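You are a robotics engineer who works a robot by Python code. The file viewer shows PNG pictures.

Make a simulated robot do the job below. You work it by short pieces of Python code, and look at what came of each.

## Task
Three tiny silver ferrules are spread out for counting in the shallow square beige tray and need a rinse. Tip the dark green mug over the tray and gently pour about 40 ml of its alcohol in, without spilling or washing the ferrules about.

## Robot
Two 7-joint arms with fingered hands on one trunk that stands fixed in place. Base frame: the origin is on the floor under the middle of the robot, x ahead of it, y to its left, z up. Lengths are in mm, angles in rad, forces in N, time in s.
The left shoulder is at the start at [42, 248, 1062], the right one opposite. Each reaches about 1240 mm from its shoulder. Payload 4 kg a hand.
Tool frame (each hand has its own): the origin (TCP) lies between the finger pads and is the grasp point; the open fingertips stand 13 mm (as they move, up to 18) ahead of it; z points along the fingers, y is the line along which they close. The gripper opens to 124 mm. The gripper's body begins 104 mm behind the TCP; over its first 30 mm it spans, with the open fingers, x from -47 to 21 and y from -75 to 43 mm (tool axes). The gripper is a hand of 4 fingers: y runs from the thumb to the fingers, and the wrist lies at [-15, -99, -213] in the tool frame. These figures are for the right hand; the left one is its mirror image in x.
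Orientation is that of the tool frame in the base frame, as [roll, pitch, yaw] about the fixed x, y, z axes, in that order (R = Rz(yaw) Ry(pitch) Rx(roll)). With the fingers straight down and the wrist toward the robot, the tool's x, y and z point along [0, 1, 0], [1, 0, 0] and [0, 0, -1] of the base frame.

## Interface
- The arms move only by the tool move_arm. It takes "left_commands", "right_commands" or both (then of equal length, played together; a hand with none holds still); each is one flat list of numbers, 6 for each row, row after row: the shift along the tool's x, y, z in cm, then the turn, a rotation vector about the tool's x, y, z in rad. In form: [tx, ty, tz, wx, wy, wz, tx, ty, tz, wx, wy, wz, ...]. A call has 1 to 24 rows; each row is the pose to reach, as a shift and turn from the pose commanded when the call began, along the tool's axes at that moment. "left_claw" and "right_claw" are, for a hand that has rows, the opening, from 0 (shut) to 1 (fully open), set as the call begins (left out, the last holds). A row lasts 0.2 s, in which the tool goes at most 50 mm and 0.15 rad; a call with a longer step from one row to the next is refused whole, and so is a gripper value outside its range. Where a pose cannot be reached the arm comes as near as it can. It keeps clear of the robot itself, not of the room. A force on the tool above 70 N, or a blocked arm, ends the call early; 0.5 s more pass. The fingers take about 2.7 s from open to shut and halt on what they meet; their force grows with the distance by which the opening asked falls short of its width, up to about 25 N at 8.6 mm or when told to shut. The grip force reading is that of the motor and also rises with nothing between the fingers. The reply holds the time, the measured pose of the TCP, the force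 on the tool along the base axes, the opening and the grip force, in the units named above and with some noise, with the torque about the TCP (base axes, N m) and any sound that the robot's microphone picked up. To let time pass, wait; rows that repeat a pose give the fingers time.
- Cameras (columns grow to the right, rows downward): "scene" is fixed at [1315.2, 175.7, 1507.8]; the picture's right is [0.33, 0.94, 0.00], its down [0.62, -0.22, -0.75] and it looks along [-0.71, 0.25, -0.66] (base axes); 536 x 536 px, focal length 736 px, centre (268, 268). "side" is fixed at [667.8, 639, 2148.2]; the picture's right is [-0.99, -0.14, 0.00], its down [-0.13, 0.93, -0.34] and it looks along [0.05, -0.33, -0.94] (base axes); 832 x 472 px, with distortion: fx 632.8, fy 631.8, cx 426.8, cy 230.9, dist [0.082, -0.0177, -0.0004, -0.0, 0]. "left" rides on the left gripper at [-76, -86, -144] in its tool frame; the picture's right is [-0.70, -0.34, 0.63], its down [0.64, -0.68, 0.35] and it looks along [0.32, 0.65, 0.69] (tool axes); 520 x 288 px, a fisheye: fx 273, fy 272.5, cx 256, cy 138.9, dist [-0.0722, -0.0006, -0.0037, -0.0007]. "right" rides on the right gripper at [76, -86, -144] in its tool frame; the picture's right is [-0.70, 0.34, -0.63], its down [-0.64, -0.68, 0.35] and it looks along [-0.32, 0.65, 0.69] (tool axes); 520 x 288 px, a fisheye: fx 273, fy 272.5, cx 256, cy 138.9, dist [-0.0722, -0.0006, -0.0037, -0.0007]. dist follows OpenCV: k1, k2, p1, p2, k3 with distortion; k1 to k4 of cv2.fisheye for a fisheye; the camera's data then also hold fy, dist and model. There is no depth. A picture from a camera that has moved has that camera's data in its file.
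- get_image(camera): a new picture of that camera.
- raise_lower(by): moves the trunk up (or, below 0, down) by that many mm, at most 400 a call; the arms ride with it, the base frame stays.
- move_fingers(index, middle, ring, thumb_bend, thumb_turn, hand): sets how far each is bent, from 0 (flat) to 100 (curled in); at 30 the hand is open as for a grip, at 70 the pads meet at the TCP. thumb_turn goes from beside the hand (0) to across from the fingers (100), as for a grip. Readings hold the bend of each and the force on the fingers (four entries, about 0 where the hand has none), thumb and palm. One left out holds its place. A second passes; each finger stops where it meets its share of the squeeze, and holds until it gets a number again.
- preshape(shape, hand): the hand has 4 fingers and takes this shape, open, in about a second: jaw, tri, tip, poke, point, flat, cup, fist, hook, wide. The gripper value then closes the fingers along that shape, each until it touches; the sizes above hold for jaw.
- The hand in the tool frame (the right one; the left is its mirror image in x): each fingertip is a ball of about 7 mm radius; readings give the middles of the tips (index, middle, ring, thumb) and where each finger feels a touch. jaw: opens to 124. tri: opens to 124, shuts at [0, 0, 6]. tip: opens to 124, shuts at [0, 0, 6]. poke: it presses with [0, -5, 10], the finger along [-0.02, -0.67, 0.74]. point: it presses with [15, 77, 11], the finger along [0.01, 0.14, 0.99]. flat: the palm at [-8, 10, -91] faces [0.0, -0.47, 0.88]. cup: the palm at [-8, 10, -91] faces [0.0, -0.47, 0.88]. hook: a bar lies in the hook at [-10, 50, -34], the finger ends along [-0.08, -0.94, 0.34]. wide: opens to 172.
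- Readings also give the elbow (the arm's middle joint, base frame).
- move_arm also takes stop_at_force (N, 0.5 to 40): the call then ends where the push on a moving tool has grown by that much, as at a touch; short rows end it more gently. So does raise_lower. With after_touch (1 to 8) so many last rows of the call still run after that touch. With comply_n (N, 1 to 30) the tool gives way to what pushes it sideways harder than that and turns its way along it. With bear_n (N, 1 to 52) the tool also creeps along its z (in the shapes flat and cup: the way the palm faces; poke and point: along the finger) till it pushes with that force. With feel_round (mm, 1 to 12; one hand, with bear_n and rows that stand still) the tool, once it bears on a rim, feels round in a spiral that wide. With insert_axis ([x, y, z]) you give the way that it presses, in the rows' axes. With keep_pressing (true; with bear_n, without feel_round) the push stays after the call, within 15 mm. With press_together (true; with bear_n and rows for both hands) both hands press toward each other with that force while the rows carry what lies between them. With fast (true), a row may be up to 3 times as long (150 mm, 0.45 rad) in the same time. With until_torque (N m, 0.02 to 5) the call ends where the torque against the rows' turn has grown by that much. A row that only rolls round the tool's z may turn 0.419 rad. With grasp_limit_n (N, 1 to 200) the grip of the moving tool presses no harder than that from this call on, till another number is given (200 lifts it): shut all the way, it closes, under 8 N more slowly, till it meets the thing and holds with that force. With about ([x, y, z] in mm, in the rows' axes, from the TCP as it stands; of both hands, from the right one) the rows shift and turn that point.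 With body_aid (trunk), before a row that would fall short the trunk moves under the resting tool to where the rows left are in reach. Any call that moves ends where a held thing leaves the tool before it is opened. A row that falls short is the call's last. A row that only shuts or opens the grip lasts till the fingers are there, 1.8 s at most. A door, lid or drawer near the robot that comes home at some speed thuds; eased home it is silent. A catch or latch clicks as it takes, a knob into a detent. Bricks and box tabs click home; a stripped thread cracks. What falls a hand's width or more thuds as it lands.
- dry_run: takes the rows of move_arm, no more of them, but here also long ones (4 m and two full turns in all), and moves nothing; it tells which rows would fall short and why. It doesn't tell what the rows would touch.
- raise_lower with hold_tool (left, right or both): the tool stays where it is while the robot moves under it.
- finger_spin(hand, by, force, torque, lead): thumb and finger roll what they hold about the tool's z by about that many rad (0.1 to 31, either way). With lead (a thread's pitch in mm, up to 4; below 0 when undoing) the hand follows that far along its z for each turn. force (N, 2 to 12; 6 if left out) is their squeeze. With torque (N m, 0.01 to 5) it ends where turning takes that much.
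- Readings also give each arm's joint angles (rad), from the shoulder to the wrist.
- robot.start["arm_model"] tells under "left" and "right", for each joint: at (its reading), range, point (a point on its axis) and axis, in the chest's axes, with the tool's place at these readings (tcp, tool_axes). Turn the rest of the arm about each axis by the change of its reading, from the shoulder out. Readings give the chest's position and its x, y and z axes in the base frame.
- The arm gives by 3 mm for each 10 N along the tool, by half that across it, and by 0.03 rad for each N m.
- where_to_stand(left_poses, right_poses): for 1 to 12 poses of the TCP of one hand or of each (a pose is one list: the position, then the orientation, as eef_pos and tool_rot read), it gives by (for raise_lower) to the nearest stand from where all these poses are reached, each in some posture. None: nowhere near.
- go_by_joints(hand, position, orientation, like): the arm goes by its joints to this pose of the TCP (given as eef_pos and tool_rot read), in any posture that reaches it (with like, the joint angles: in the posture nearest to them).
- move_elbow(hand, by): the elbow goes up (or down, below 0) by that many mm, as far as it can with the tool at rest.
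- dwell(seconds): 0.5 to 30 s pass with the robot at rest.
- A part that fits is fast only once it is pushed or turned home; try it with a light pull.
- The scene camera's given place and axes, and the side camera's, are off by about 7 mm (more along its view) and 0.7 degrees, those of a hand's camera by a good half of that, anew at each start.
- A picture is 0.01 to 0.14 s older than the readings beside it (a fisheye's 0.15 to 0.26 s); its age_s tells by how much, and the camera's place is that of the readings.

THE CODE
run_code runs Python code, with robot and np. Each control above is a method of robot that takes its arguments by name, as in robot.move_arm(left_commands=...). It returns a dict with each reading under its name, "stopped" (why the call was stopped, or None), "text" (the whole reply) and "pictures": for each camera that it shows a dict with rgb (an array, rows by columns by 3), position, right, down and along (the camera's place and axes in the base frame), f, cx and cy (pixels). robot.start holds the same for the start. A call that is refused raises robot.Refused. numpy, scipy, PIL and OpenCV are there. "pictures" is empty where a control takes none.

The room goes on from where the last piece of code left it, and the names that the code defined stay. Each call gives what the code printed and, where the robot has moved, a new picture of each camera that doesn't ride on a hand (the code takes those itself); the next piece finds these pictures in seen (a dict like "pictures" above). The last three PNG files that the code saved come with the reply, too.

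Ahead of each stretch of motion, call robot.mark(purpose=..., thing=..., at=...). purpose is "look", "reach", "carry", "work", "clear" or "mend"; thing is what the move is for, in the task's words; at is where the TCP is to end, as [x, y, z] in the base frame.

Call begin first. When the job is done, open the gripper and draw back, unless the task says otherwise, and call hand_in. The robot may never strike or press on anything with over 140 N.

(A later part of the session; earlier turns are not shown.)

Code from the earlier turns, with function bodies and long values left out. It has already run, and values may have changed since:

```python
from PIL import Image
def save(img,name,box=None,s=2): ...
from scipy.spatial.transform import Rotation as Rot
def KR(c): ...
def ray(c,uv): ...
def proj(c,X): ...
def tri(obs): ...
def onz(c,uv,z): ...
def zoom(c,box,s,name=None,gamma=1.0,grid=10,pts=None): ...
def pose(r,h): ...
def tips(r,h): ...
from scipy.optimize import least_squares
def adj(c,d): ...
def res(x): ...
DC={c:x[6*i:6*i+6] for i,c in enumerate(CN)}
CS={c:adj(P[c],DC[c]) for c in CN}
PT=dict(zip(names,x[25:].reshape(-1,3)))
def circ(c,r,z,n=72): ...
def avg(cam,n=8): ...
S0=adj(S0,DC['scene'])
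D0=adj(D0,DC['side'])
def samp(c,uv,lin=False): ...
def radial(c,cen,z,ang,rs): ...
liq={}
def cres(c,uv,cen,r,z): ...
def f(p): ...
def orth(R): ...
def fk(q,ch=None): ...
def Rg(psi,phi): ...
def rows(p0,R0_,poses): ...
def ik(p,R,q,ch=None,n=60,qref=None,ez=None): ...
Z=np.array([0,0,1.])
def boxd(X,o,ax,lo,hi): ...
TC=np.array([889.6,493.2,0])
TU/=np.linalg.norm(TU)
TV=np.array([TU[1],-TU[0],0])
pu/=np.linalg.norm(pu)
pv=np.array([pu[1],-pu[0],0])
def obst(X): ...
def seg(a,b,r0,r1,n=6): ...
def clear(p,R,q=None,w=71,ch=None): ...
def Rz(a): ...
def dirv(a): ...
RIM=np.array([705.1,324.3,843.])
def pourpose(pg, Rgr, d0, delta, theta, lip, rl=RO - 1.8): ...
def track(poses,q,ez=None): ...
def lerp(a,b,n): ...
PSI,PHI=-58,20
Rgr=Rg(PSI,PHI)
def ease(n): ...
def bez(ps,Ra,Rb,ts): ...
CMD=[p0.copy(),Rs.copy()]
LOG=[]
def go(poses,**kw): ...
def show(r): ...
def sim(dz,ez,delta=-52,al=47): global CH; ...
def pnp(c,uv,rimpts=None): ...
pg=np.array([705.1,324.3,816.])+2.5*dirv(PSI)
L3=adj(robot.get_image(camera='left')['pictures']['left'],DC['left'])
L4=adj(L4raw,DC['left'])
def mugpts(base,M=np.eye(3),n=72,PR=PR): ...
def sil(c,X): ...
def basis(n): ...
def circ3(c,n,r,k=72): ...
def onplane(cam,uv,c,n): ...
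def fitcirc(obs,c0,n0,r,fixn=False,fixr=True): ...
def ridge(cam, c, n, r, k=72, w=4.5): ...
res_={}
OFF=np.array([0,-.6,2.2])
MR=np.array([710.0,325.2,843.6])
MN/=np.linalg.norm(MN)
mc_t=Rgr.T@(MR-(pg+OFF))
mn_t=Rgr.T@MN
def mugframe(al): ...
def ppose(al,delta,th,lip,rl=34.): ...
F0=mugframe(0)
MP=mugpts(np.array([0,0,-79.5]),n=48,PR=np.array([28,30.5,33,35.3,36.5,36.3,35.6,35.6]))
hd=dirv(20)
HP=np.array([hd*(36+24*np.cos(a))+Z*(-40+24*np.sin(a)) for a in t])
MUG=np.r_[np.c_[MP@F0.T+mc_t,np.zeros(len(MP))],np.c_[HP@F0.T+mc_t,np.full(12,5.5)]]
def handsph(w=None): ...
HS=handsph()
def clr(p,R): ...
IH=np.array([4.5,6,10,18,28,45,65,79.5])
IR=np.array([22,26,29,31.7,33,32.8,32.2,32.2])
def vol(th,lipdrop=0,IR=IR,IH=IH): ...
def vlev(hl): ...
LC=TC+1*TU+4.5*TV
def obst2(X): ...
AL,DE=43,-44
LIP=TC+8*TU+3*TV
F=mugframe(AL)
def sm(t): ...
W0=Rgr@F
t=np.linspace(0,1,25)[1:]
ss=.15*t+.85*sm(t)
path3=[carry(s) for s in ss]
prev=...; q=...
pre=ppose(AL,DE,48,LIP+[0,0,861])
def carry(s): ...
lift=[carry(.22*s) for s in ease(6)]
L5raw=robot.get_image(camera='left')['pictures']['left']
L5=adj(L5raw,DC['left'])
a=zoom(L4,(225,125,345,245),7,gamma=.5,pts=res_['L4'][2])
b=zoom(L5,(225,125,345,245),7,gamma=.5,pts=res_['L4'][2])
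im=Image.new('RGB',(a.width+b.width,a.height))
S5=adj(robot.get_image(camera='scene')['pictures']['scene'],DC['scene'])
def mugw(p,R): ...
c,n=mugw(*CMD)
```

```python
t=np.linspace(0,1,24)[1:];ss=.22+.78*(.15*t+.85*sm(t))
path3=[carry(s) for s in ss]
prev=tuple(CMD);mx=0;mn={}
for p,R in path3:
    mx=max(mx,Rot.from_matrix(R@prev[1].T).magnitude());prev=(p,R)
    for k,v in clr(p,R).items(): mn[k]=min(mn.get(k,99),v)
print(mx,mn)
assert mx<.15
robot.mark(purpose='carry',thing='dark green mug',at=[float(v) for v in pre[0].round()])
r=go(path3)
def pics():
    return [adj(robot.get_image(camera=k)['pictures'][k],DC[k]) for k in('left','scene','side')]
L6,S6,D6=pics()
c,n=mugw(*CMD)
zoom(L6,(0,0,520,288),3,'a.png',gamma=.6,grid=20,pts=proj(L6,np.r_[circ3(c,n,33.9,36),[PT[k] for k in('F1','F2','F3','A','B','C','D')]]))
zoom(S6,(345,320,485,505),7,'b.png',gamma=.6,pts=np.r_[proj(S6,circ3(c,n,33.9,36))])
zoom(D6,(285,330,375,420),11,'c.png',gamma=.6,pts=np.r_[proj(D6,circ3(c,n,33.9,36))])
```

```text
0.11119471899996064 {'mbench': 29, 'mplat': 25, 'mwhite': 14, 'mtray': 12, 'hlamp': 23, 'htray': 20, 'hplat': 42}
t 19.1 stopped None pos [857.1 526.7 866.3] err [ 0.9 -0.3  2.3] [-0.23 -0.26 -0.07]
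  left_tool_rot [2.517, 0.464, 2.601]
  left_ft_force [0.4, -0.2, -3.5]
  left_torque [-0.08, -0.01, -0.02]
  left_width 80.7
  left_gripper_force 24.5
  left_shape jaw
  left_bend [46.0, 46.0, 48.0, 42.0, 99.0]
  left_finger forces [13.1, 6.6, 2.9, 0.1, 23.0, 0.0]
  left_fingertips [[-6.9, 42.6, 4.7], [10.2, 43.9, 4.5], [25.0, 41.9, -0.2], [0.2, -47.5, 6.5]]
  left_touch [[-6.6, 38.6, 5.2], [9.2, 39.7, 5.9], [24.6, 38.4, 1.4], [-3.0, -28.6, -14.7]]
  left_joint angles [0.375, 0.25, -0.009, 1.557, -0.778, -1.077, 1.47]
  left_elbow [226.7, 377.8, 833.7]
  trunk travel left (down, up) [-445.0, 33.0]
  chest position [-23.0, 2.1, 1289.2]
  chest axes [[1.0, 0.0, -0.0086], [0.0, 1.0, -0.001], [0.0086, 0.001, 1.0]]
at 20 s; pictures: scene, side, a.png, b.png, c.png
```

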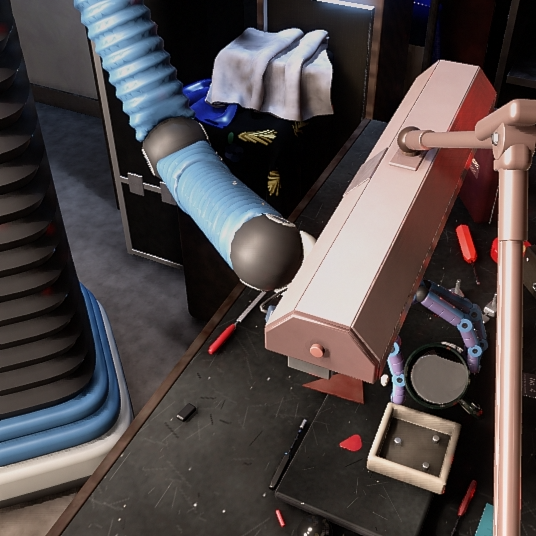

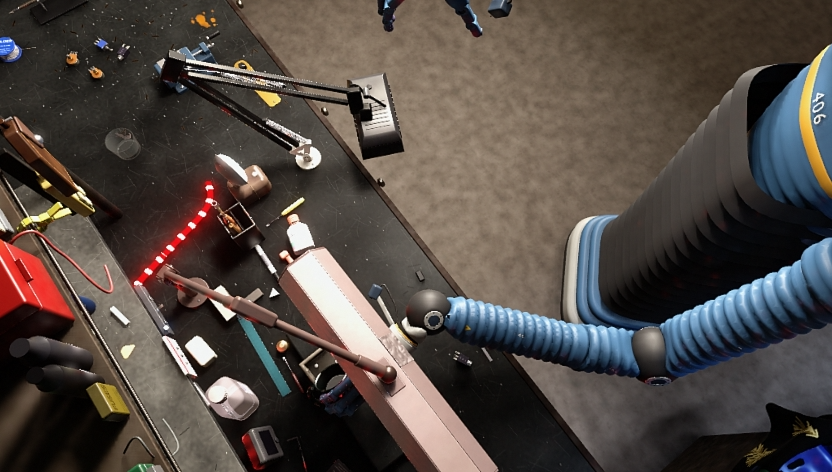

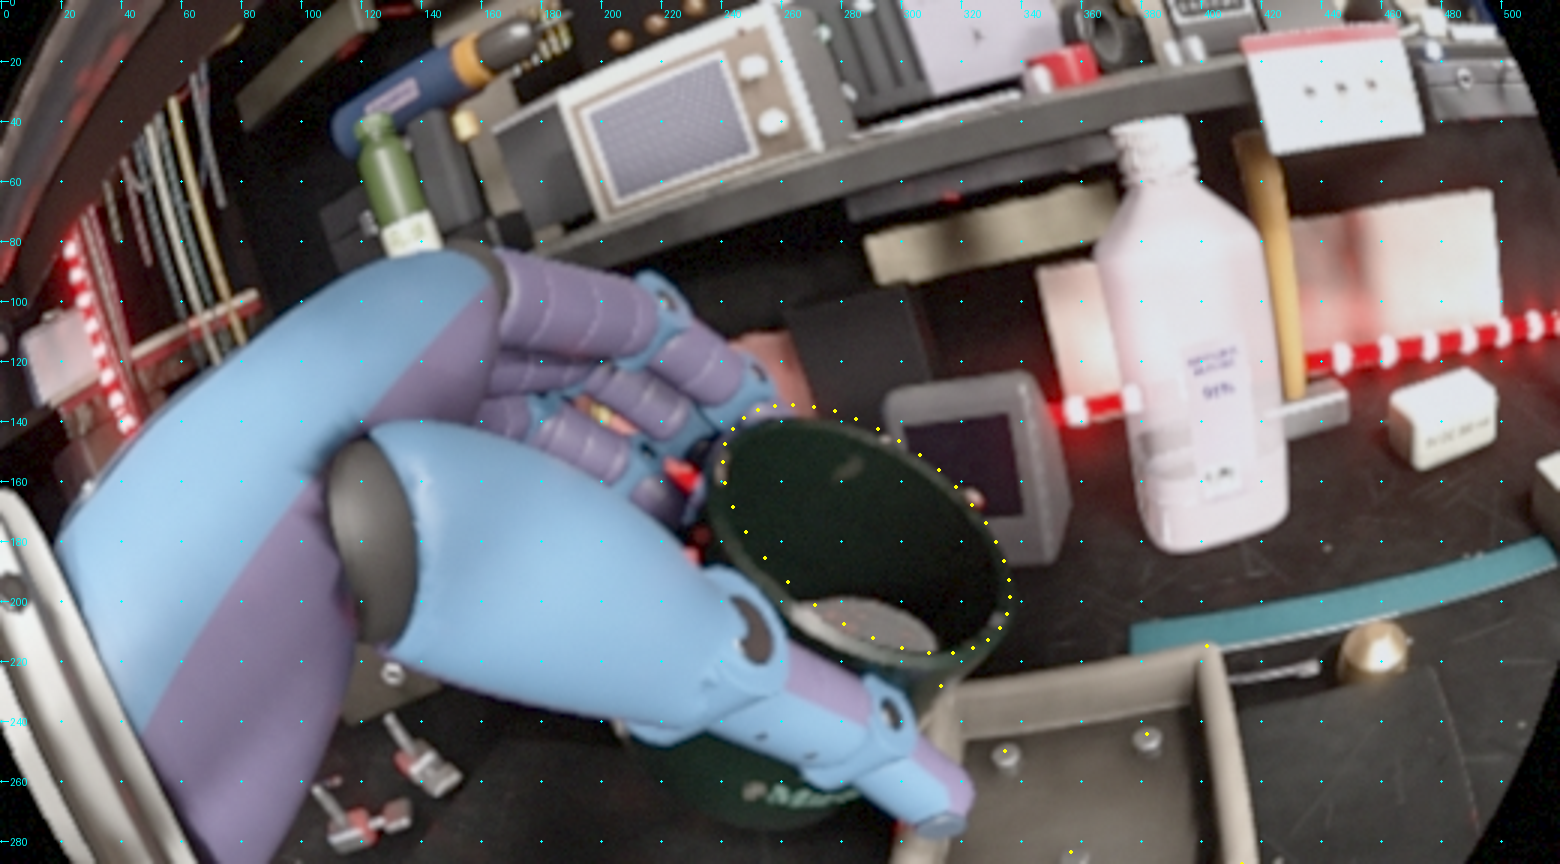

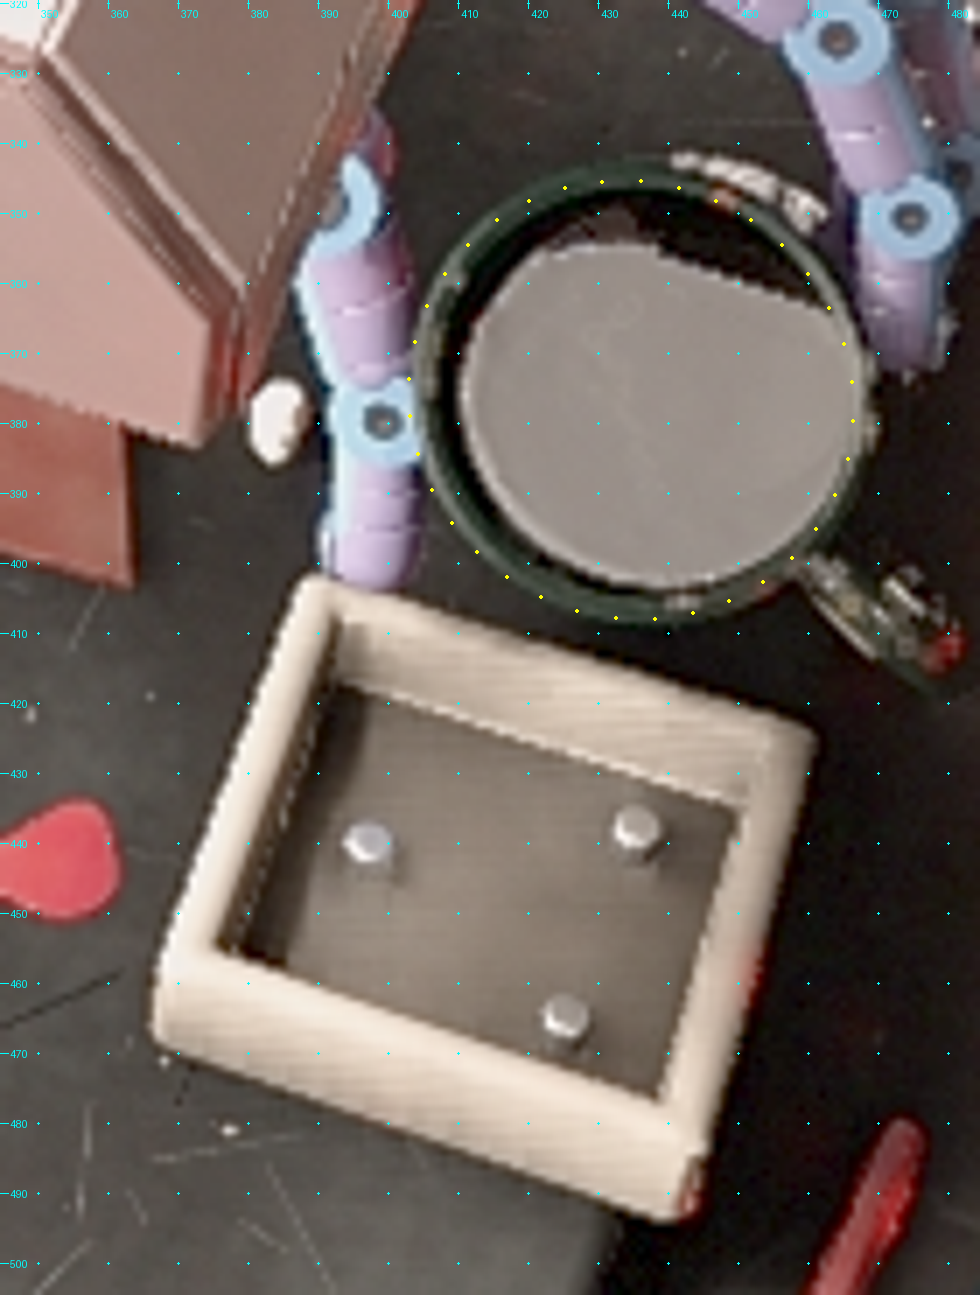

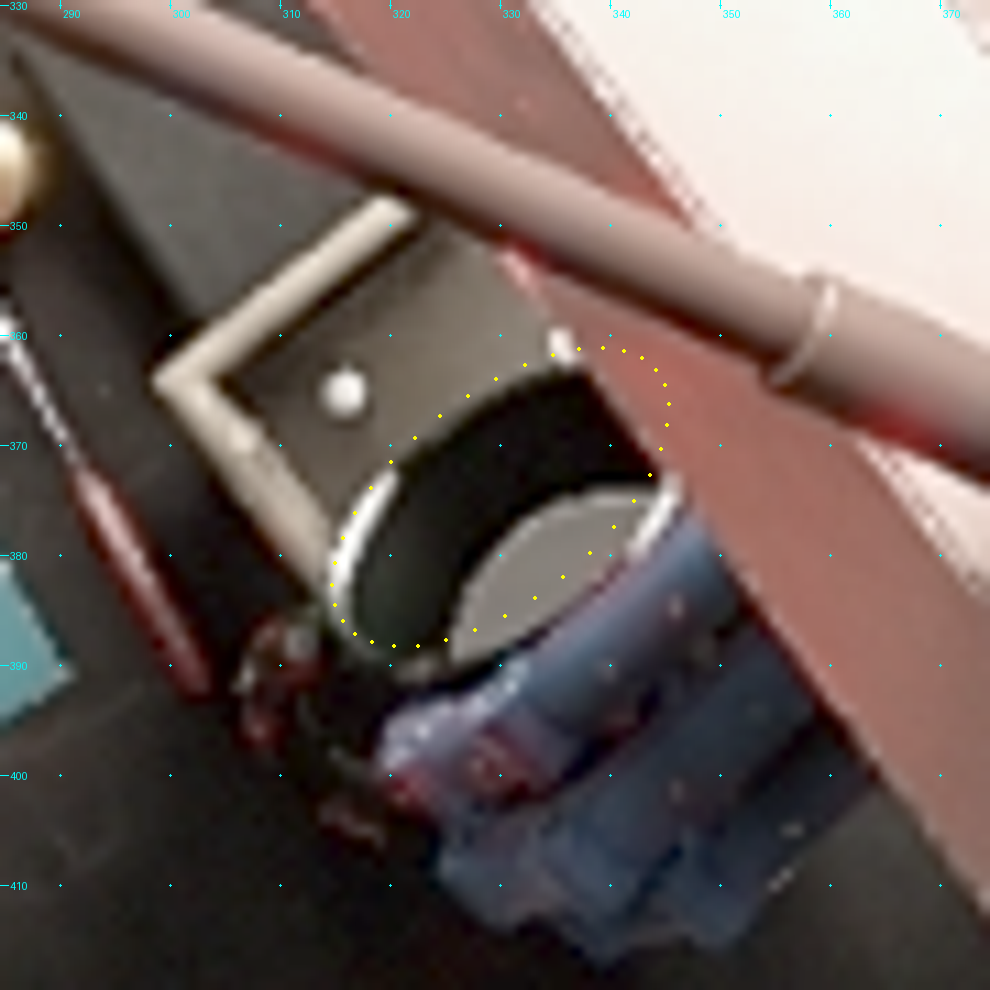

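```python
def avg2(cam,n=4):
    c,_=avg(cam,n);return adj(c,DC[cam])
S6=avg2('scene');L6=avg2('left');D6=avg2('side')
zoom(S6,(395,335,485,420),15,'a.png',gamma=.5,grid=5)
zoom(L6,(225,125,350,285),9,'b.png',gamma=.5)
zoom(L6,(280,200,440,288),10,'c.png',gamma=.7)
```

```text
at 20 s; pictures: a.png, b.png, c.png
```

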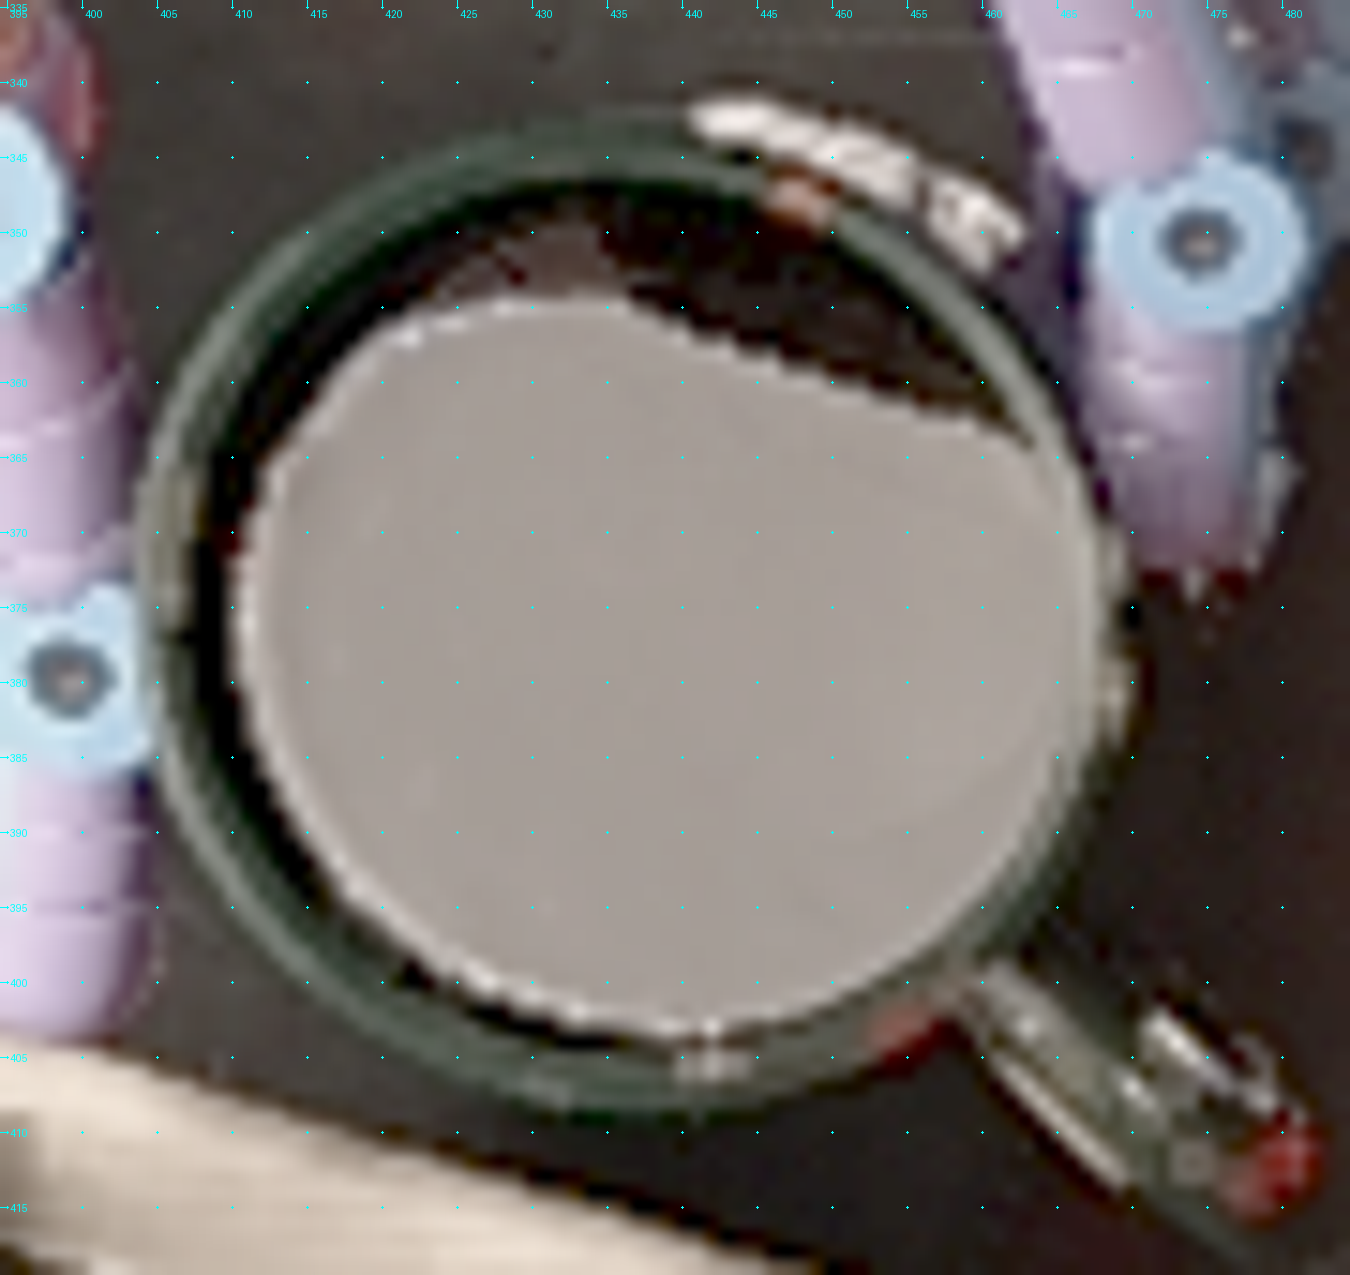

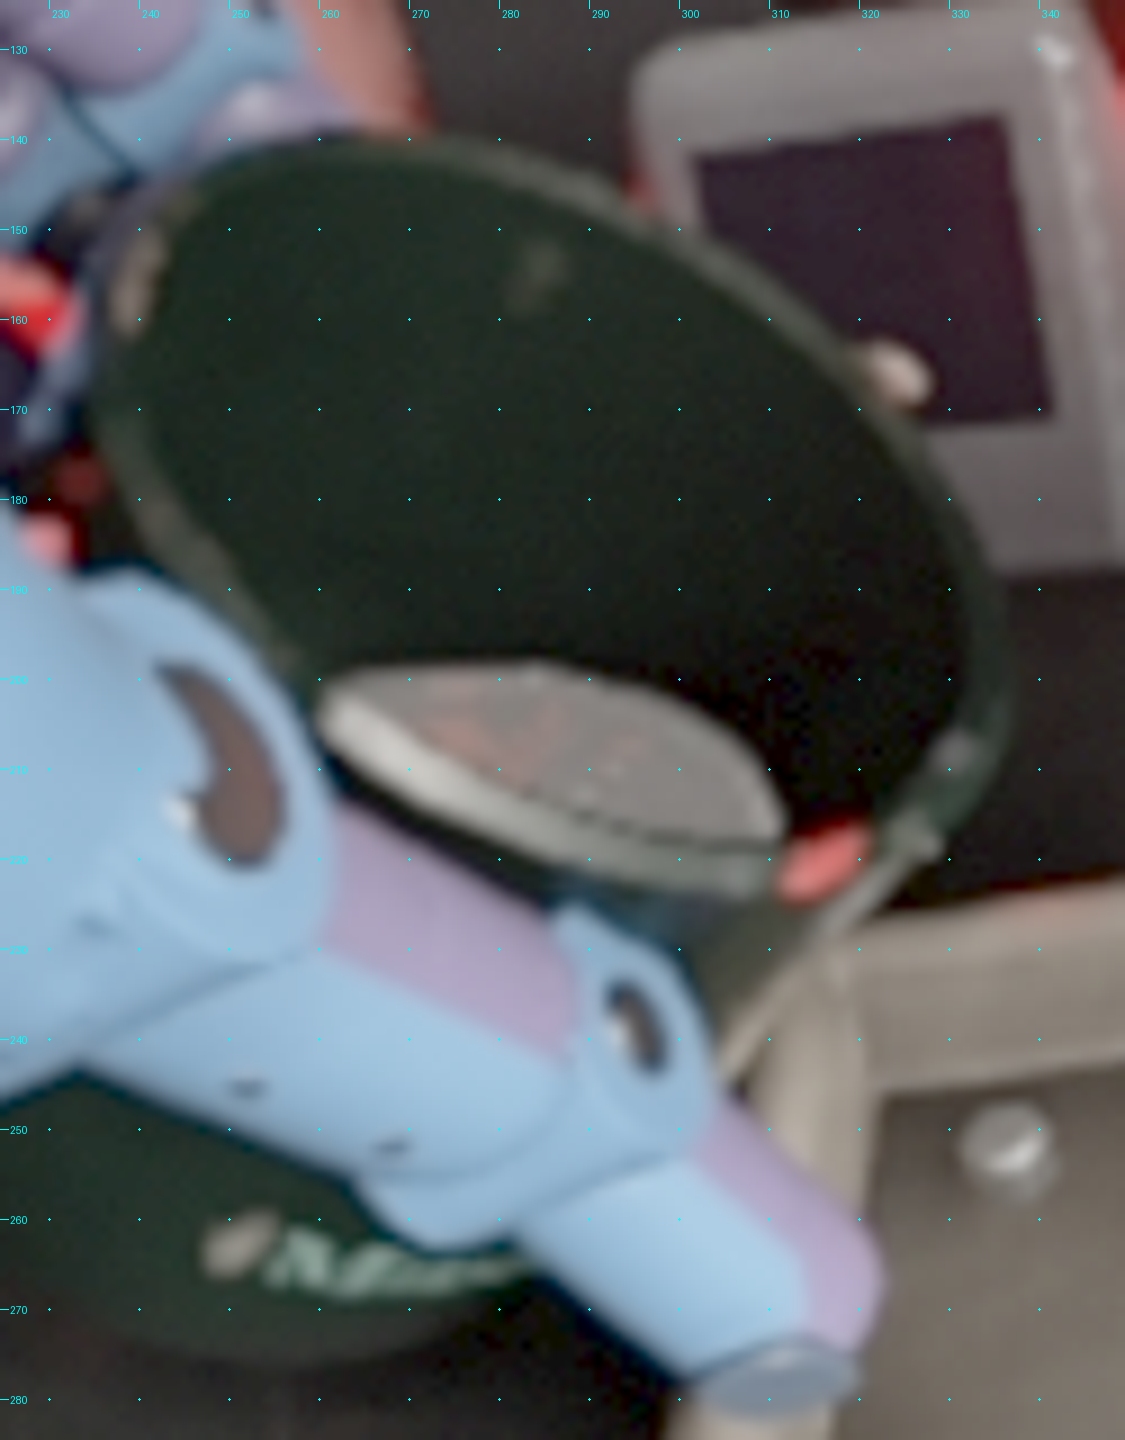

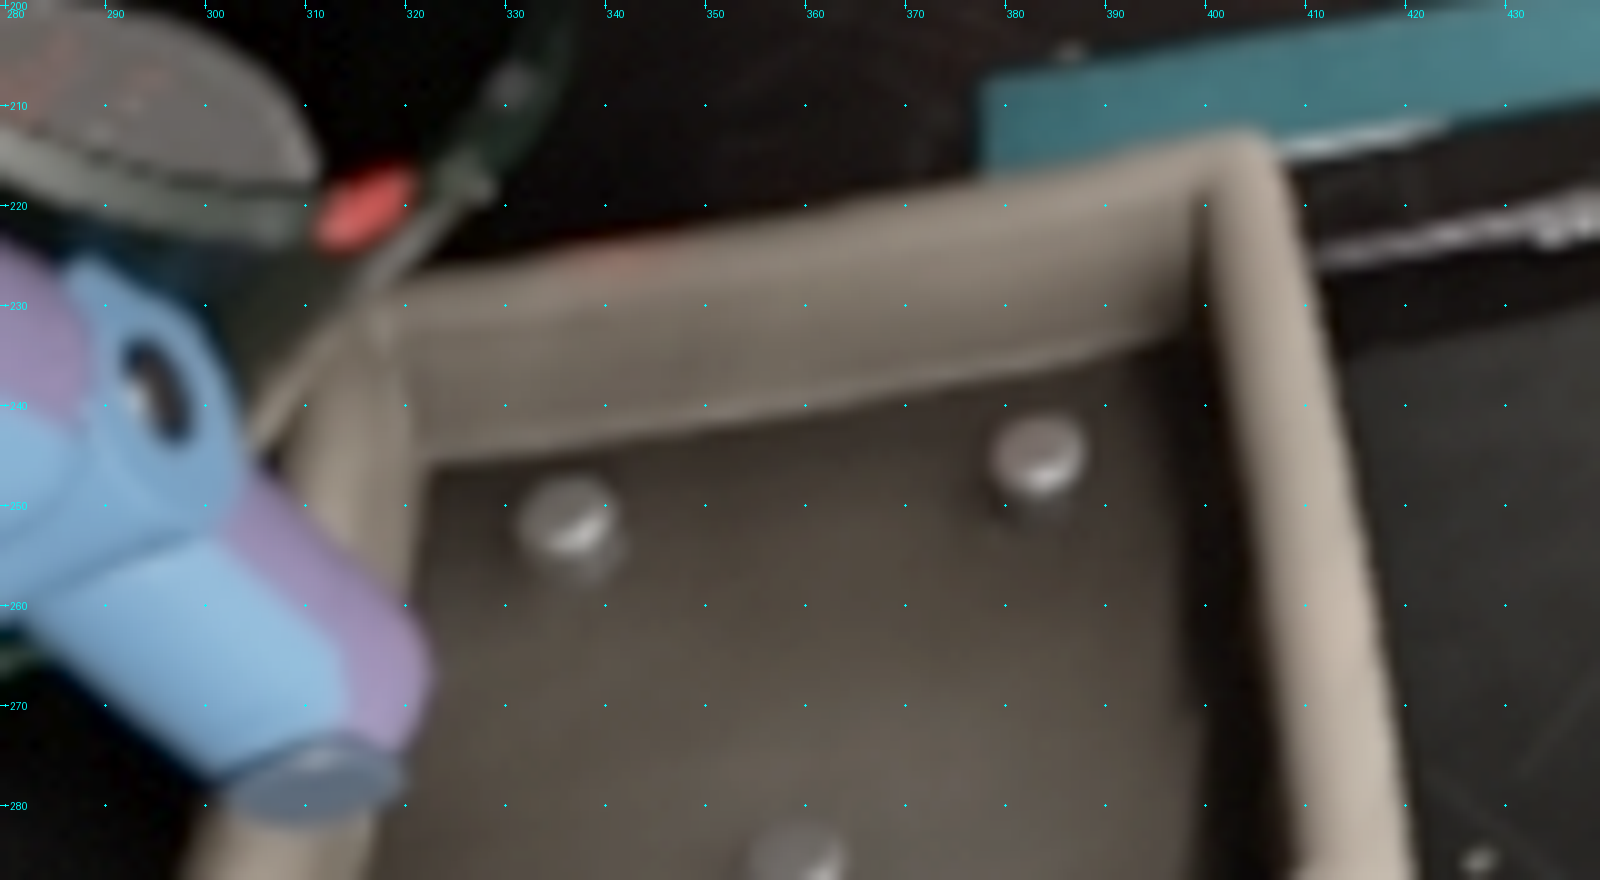

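```python
def pnp(c,uv,sp=3,sr=.007):
    def f(d):
        cc=adj(c,d);r_=[(proj(cc,PT[n])[0]-p)/(.6 if n[0]=='F' else 1.5) for n,p in uv.items()]
        return np.r_[np.concatenate(r_),d[:3]/sp,d[3:]/sr]
    s=least_squares(f,np.zeros(6),x_scale=[1,1,1,.002,.002,.002]);cc=adj(c,s.x)
    print('cam shift',cc['position']-c['position'],'rot deg',np.degrees(-KR(c)[1].T@s.x[3:]),s.fun.round(1));return cc,s.x
L6c,d6=pnp(L6,{'F2':(336,251),'F3':(383.2,244.8),'F1':(359,285.5),'C':(403.2,215.5),'B':(315,231)})
rimS6=np.array([(434,344.8),(425,346),(416,350),(409.5,357.5),(406,366),(405.2,375),(406,384),(409,392),(414,398.5),(421,403.8),(430,406.6),(438,406.8),(446,405.3),(454,402),(461,396),(466,388),(468.6,379),(468.2,370),(464.5,361.5),(459.5,355),(452.5,349.5),(444,346)])
rimL6=np.array([(262,141),(273,141.5),(283,144.2),(293,148.3),(303,154),(313,161),(322,170),(329,179.5),(333,189),(334.5,198),(333,207),(328.5,214),(322,219),(314,221.2),(305,221.5),(295,220),(285,217),(275,212.3),(264,205.5),(255,196.5),(247,187.5),(241,178),(238,167),(239.3,156.5),(244,148),(252,143)])
rimD6=np.array([(315.2,382),(316.3,377.5),(319.7,372.5),(345.5,374.5),(343,378.5),(322,390.3),(326,390.7)])
c,n=mugw(*CMD)
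def rep(c,n,r=33.9,nm=''):
    d=np.array([n[0],n[1],0]);d/=np.linalg.norm(d);th=np.arccos(n[2]);lip=c+r*(d*np.cos(th)-Z*np.sin(th))
    print(nm,'c',c.round(1),'tilt',np.degrees(th).round(1),'dir',np.degrees(np.arctan2(d[1],d[0])).round(1),'lip uvz',np.array([(lip-TC)@TU,(lip-TC)@TV,lip[2]]).round(1))
rep(c,n,nm='model')
for nm,obs in (('L',[(L6c,rimL6,0)]),('SD',[(S6,rimS6,0),(D6,rimD6,0)]),('SLD',[(S6,rimS6,0),(L6c,rimL6,0),(D6,rimD6,0)])):
    c6,n6,rr,sd=fitcirc(obs,c,n,33.9,fixr=nm!='SLD');rep(c6,n6,nm=nm);print(rr,sd)
liqS=np.array([(410,375),(411,385),(416,393.5),(423,399.5),(432,403),(441,403.7),(449,402.2),(457,398),(412.5,365),(417,358.5),(423,355.3),(430,354.2),(436,354.8),(445,358.3),(455,361.7),(462,364)])
liqL=np.array([(263,200),(272,198.3),(284,198),(295,200.3),(304,204.5),(309.5,210.5),(311.8,217)])
liqD=np.array([(325.3,388),(326.5,382.5),(330,377.8),(335,375),(341,373.8)])
def hr(cam,uvs,z,c,n):
    X=np.array([onz(cam,p,z) for p in uvs])-c;h=X@n;return np.c_[79.5+h,np.linalg.norm(X-np.outer(h,n),axis=1)]
for z in (840,843,846,849):
    print(z)
    for cam,uvs in((S6,liqS),(L6c,liqL),(D6,liqD)): print('  ',[tuple(v) for v in hr(cam,uvs,z,c6,n6).round(1).tolist()])
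```

```text
cam shift [0.344 1.094 1.073] rot deg [ 0.044  0.009 -0.103] [ 0.3  0.7  0.5  0.3 -0.6 -0.7  0.1 -0.2 -0.5 -0.8 -0.2 -0.4  0.3 -0.2 -0.2 -0.1]
model c [869.3 516.6 886.3] tilt 48.0 dir -44.0 lip uvz [  8.1   3.  861.1]
L c [868.9 521.8 882. ] tilt 45.4 dir -47.0 lip uvz [ 10.8   5.3 857.9]
33.9 0.2010835282665082
SD c [867.7 519.6 885. ] tilt 41.9 dir -44.2 lip uvz [  8.7   4.1 862.4]
33.9 0.41323125821927087
SLD c [867.7 519.7 883.6] tilt 45.2 dir -45.9 lip uvz [ 10.1   3.4 859.6]
33.81711447846573 0.6489949235397252
840
   [(29.1, 35.1), (39.0, 34.6), (45.7, 33.3), (49.1, 32.4), (49.3, 31.6), (46.8, 31.3), (42.5, 31.3), (35.4, 31.2), (17.6, 35.5), (8.9, 35.0), (3.1, 32.5), (-0.8, 28.7), (-2.4, 25.1), (-1.9, 19.8), (-1.9, 21.1), (-2.0, 25.7)]
   [(14.3, 42.7), (20.2, 44.1), (28.5, 43.9), (36.4, 41.8), (43.1, 39.3), (47.5, 36.6), (49.9, 34.7)]
   [(45.2, 35.8), (50.5, 36.2), (53.1, 35.6), (52.2, 34.9), (48.6, 35.3)]
843
   [(33.1, 34.5), (42.9, 34.0), (49.6, 32.8), (53.0, 32.0), (53.2, 31.3), (50.7, 31.1), (46.4, 31.2), (39.4, 31.2), (21.6, 35.0), (12.9, 34.6), (7.2, 32.1), (3.3, 28.4), (1.7, 24.9), (2.2, 19.9), (2.2, 21.4), (2.1, 26.0)]
   [(18.3, 38.3), (24.1, 39.5), (32.1, 39.4), (39.9, 37.6), (46.4, 35.6), (50.7, 33.6), (53.0, 32.4)]
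   [(46.9, 33.8), (52.3, 33.8), (54.8, 33.1), (53.9, 32.5), (50.3, 33.2)]
846
   [(37.0, 33.9), (46.9, 33.4), (53.5, 32.3), (56.9, 31.5), (57.1, 31.0), (54.6, 30.9), (50.3, 31.1), (43.4, 31.2), (25.7, 34.4), (17.0, 34.1), (11.3, 31.7), (7.4, 28.1), (5.8, 24.8), (6.3, 19.9), (6.3, 21.6), (6.2, 26.3)]
   [(22.3, 33.8), (27.9, 35.0), (35.8, 34.9), (43.4, 33.4), (49.7, 31.9), (53.9, 30.7), (56.2, 30.4)]
   [(48.7, 31.9), (54.0, 31.5), (56.6, 30.6), (55.7, 30.1), (52.1, 31.1)]
849
   [(41.0, 33.4), (50.8, 32.9), (57.4, 31.7), (60.8, 31.1), (61.0, 30.6), (58.5, 30.7), (54.3, 31.0), (47.3, 31.3), (29.7, 33.9), (21.1, 33.7), (15.4, 31.4), (11.6, 27.9), (10.0, 24.7), (10.4, 20.0), (10.4, 21.9), (10.3, 26.6)]
   [(26.4, 29.4), (31.8, 30.4), (39.5, 30.5), (46.8, 29.3), (53.0, 28.5), (57.1, 28.2), (59.3, 28.8)]
   [(50.4, 30.0), (55.8, 29.3), (58.3, 28.1), (57.4, 27.7), (53.8, 29.2)]
at 20 s; pictures: none, as the robot has not moved
```

```python
IH=np.array([5.5,7,11,17,25,37,47,55,62,70,79.5]);IR=np.array([25,28,31.5,33.6,34,33.7,32.8,31.6,31.1,31.3,32.2])
def volp(c,n,zl):
    h=np.arange(IH[0],79.5,.1)+.05;r=np.interp(h,IH,IR);s=np.hypot(n[0],n[1])
    x0=(c[2]+(h-79.5)*n[2]-zl)/s;cc=np.clip(x0/r,-1,1)
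    return (r*r*(np.arccos(cc)-cc*np.sqrt(1-cc*cc))).sum()*.1/1000
print('tilted',[round(volp(c6,n6,z),1) for z in(844.5,845.5,846.5)])
print('upright',[(h,round(vlev(h),1)) for h in (26,27,27.7,29)])
def vol(th,drop=0): 
    t=np.radians(th);return volp(np.zeros(3),np.array([np.sin(t),0,np.cos(t)]),-32.5*np.sin(t)+drop)
print([(th,round(vol(th),1)) for th in range(54,82,2)])
print('upright level check',[hr(cam,liq[k],791.2,RIM,Z)[:,1].mean().round(2) for k,cam in(('scene',S0),('side',D0))],[hr(cam,liq[k],790,RIM,Z)[:,1].mean().round(2) for k,cam in(('scene',S0),('side',D0))])
# tray inside
def tuv(X): X=np.atleast_2d(X);return np.c_[(X-TC)@TU,(X-TC)@TV,X[:,2]].round(1)
print('floor corner B',tuv(tri([(S6,(449.7,435.3)),(L6c,(322,246))])[0]))
for z in (790,791.5,793):
    print(z,'+u floor',tuv([onz(S6,p,z) for p in((398,419),(420,426.2),(446,434.4))])[:,0],tuv([onz(L6c,p,z) for p in((321,255),(316.5,283))])[:,0],'+v floor',tuv([onz(L6c,p,z) for p in((330,245.5),(360,240.3),(392,234))])[:,1])
print('inner top -u',tuv([onz(S6,p,808) for p in((380,456.7),(410,467),(436,476.5))])[:,0],'inner top +v',tuv([onz(S6,p,808) for p in((449.5,437),(444.5,456),(439.5,475))])[:,1])
print('outer',tuv([onz(S6,p,807.5) for p in((400,404),(440,417),(380,419),(370,450))]))
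mc_t=CMD[1].T@(c6-CMD[0]-OFF);mn_t=CMD[1].T@n6;print(mc_t,mn_t)
def mkmug():
    global MUG
    F0=mugframe(0);MUG=np.r_[np.c_[MP@F0.T+mc_t,np.zeros(len(MP))],np.c_[HP@F0.T+mc_t,np.full(12,5.5)]]
MP=mugpts(np.array([0,0,-79.5]),n=48,PR=np.array([28.5,31,34,36.6,37.3,36.5,34.8,35.6]));mkmug()
print(clr(*CMD))
zoom(L6c,(195,125,350,288),8,'a.png',gamma=.45,pts=sil(L6c,CMD[0]+OFF+MUG[:-12,:3]@CMD[1].T))
zoom(S6,(360,392,470,500),12,'b.png',gamma=1,grid=5)
```

```text
tilted [np.float64(64.9), np.float64(68.9), np.float64(72.9)]
upright [(26, np.float64(66.8)), (27, np.float64(70.4)), (27.7, np.float64(72.9)), (29, np.float64(77.6))]
[(54, np.float64(99.2)), (56, np.float64(90.7)), (58, np.float64(82.5)), (60, np.float64(74.6)), (62, np.float64(67.1)), (64, np.float64(59.9)), (66, np.float64(53.0)), (68, np.float64(46.4)), (70, np.float64(40.2)), (72, np.float64(34.3)), (74, np.float64(28.8)), (76, np.float64(23.6)), (78, np.float64(18.8)), (80, np.float64(14.4))]
upright level check [np.float64(33.1), np.float64(33.04)] [np.float64(34.14), np.float64(33.27)]
floor corner B [[ 34.8  34.6 791.8]]
790 +u floor [35.8 35.6 35.7] [35.1 34.9] +v floor [35.9 36.9 37.1]
791.5 +u floor [34.6 34.4 34.6] [34.7 34.5] +v floor [34.4 35.4 35.6]
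793 +u floor [33.5 33.2 33.4] [34.2 34. ] +v floor [32.9 33.8 34.1]
inner top -u [-36.2 -36.4 -37.3] inner top +v [35.1 35.5 35.9]
outer [[ 44.3 -29.2 807.5]
 [ 43.6  18.8 807.5]
 [ 14.  -44.9 807.5]
 [-31.6 -43.1 807.5]]
[-19.666   5.836  -7.85 ] [-0.926  0.044 -0.374]
{'hlamp': 23, 'hplat': 42, 'htray': 20, 'mbench': 32, 'mplat': 20, 'mtray': 8, 'mwhite': 32}
at 20 s; pictures: a.png, b.png
```

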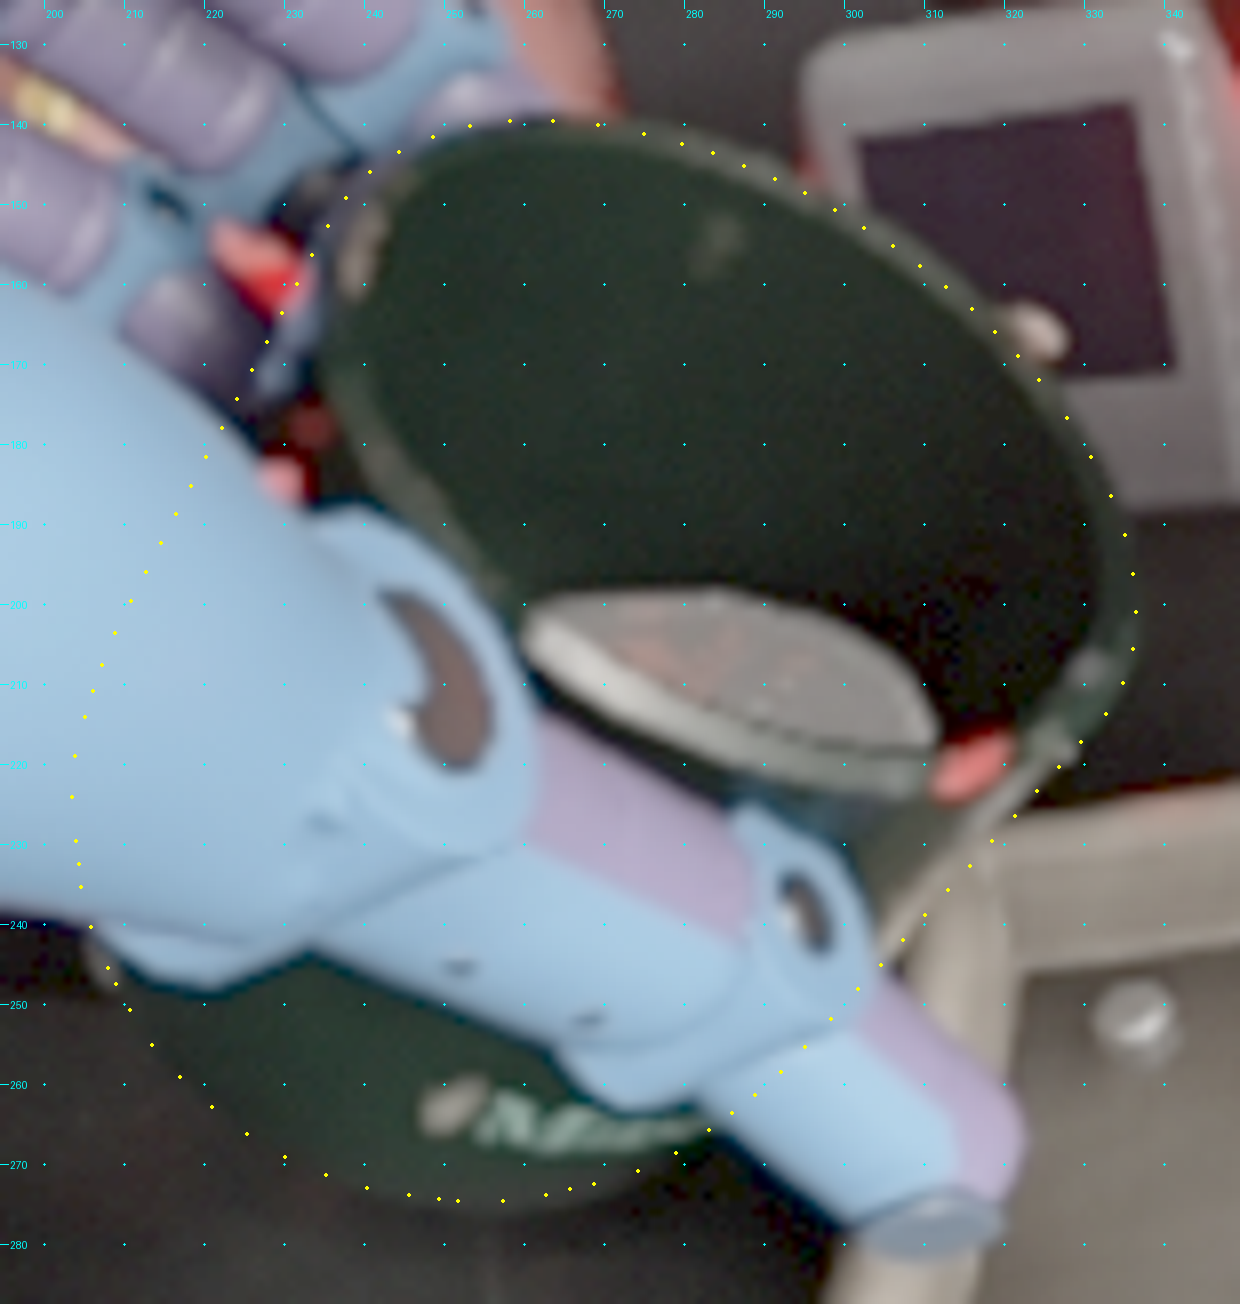

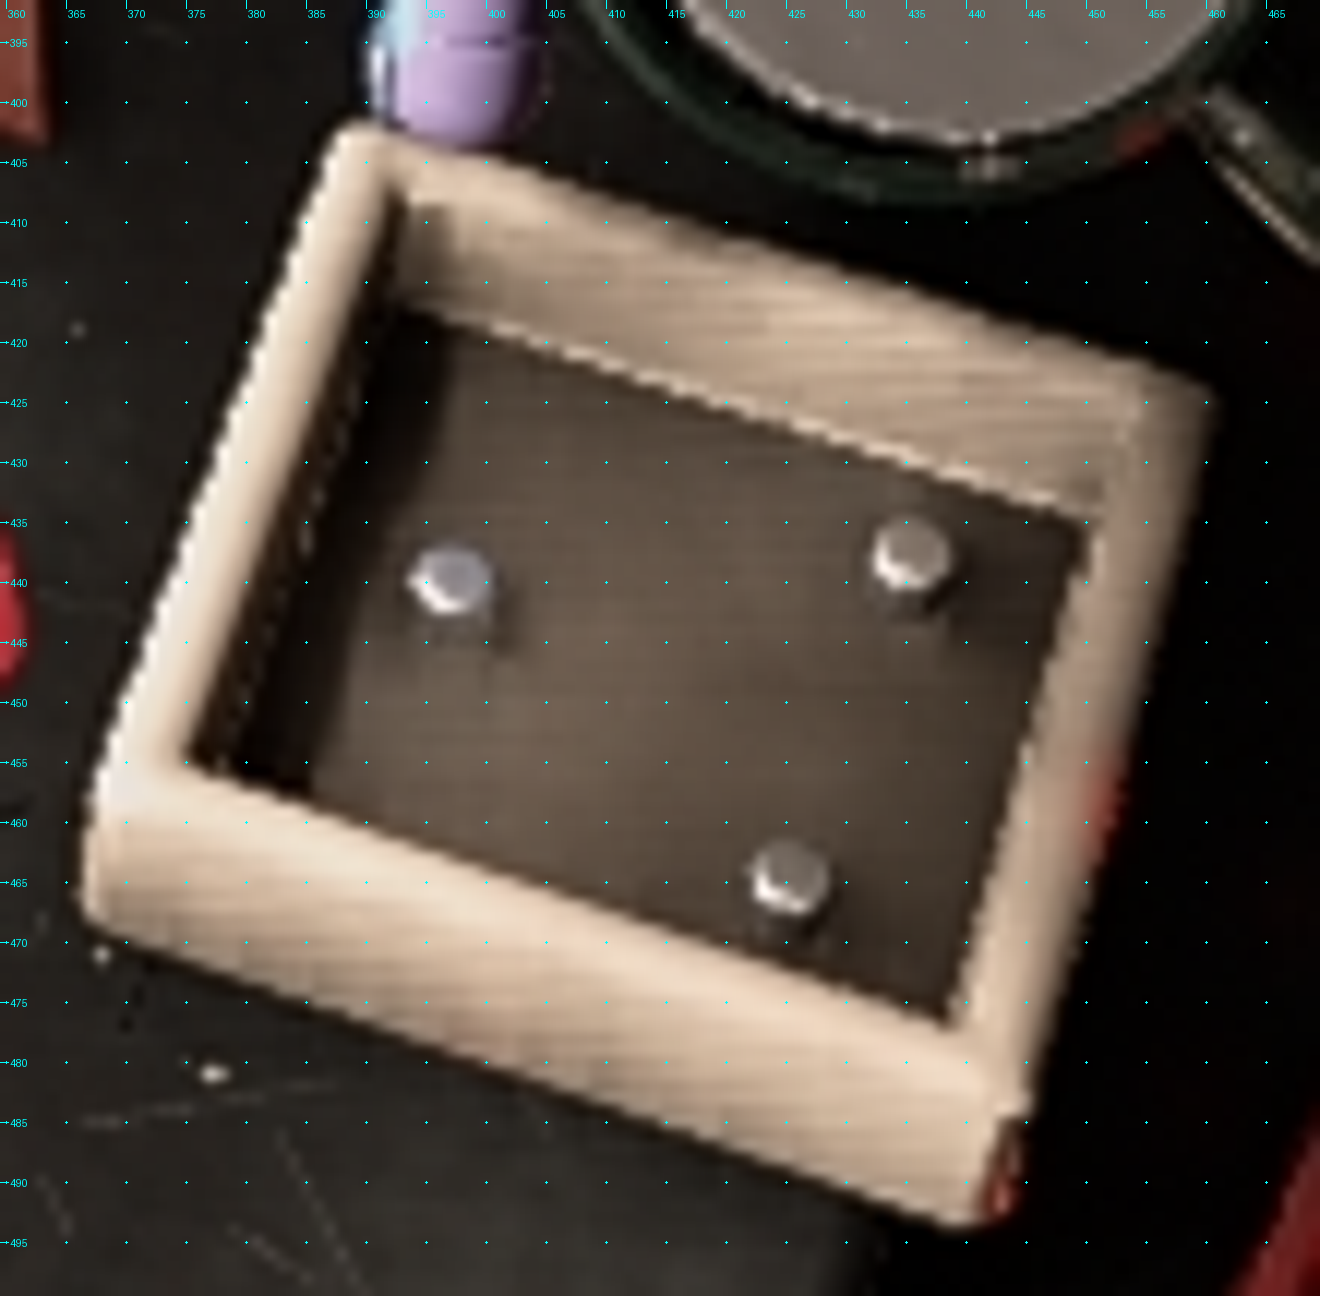

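```python
# present state in pour terms
d_t=CMD[1].T@dirv(-45.9);d_t-=mn_t*(d_t@mn_t);d_t/=np.linalg.norm(d_t)
ALs=np.arange(30,60,.1);AL=ALs[np.argmax([mugframe(a)[:,0]@d_t for a in ALs])];DE=-45.9;print(AL)
def lipw(u,v,z): return TC+u*TU+v*TV+[0,0,z]
pp=ppose(AL,DE,45.2,lipw(10.1,3.4,859.6));print(pp[0]-CMD[0],np.degrees(Rot.from_matrix(pp[1]@CMD[1].T).as_rotvec()))
ths=np.array([45.2,50,54,58,61,64,68,72,76,79]);zmin=[]
for th in ths:
    for z in np.arange(820,865,.5):
        c=clr(*ppose(AL,DE,th,lipw(9,3,z)))
        if min(v for k,v in c.items() if 'lamp' not in k)>=5:break
    zmin.append(z);print(th,z,c)
zmin=np.array(zmin)
```

```text
44.2000000000002
[-0.042  0.002  0.094] [-0.019  0.055 -0.035]
45.2 855.5 {'hlamp': 27, 'hplat': 38, 'htray': 16, 'mbench': 28, 'mplat': 16, 'mtray': 5, 'mwhite': 30}
50.0 850.0 {'hlamp': 27, 'hplat': 33, 'htray': 12, 'mbench': 28, 'mplat': 16, 'mtray': 5, 'mwhite': 30}
54.0 845.0 {'hlamp': 29, 'hbench': 42, 'hplat': 30, 'htray': 9, 'hwhite': 42, 'mbench': 28, 'mplat': 15, 'mtray': 5, 'mwhite': 29}
58.0 840.5 {'hlamp': 31, 'hbench': 39, 'hplat': 26, 'htray': 5, 'hwhite': 40, 'mbench': 28, 'mplat': 16, 'mtray': 5, 'mwhite': 29}
61.0 839.5 {'hlamp': 30, 'hbench': 39, 'hplat': 26, 'htray': 5, 'hwhite': 39, 'mbench': 31, 'mplat': 18, 'mtray': 6, 'mwhite': 31}
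64.0 838.5 {'hlamp': 29, 'hbench': 39, 'hplat': 26, 'htray': 5, 'hwhite': 38, 'mbench': 33, 'mplat': 21, 'mtray': 7, 'mwhite': 32}
68.0 837.5 {'hlamp': 29, 'hbench': 39, 'hplat': 27, 'htray': 5, 'hwhite': 38, 'mbench': 36, 'mplat': 24, 'mtray': 10, 'mwhite': 35}
72.0 836.0 {'hlamp': 30, 'hbench': 39, 'hplat': 27, 'htray': 5, 'hwhite': 37, 'mbench': 40, 'mplat': 27, 'mtray': 11, 'mwhite': 37}
76.0 834.5 {'hlamp': 31, 'hbench': 39, 'hplat': 27, 'htray': 5, 'hwhite': 36, 'mbench': 42, 'mplat': 30, 'mtray': 13, 'mwhite': 39}
79.0 833.5 {'hlamp': 32, 'hbench': 40, 'hplat': 27, 'htray': 5, 'hwhite': 36, 'mbench': 44, 'mplat': 32, 'mtray': 14, 'mwhite': 40}
at 20 s; pictures: none, as the robot has not moved
```

```python
def pourp(th,u=9,v=3,dz=0): return ppose(AL,DE,th,lipw(u,v,np.interp(th,ths,zmin)+dz))
pathA=[]
for s in ease(12):
    pathA.append(pourp(45.2+(58.5-45.2)*s,10.1-1.1*s,3.4-.4*s,4.1*(1-s)+1*s))
robot.mark(purpose='work',thing='dark green mug',at=[float(v) for v in pourp(74)[0].round()])
r=go(pathA)
S7=avg2('scene',2);L7=avg2('left',2)
c,n=mugw(*CMD)
zoom(S7,(360,345,490,500),8,'a.png',gamma=.6,pts=proj(S7,circ3(c,n,33.9,36)))
zoom(L7,(215,125,430,288),7,'b.png',gamma=.5,pts=rimL6)
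```

```text
t 23.0 stopped None pos [859.2 523.7 857. ] err [ 0.7 -0.5  2.9] [-0.18 -0.14  0.06]
  left_tool_rot [2.457, 0.236, 2.582]
  left_ft_force [-0.2, 0.5, -3.8]
  left_torque [-0.05, -0.02, 0.0]
  left_width 80.5
  left_gripper_force 25.1
  left_shape jaw
  left_bend [46.0, 46.0, 48.0, 43.0, 99.0]
  left_finger forces [13.3, 6.3, 2.5, 0.0, 22.8, 0.1]
  left_fingertips [[-6.9, 42.6, 4.7], [8.9, 44.0, 5.9], [26.1, 41.8, 1.2], [0.2, -49.3, 5.5]]
  left_touch [[-6.6, 38.4, 4.8], [8.7, 38.6, 4.2], [25.7, 36.9, 2.6], [-4.3, -29.3, -15.4]]
  left_joint angles [0.408, 0.272, -0.087, 1.503, -0.848, -1.143, 1.344]
  left_elbow [241.4, 387.2, 841.7]
  trunk travel left (down, up) [-445.0, 33.0]
  chest position [-23.0, 2.1, 1288.9]
  chest axes [[1.0, 0.0, -0.0087], [0.0, 1.0, -0.001], [0.0087, 0.001, 1.0]]
at 24 s; pictures: scene, side, a.png, b.png
```

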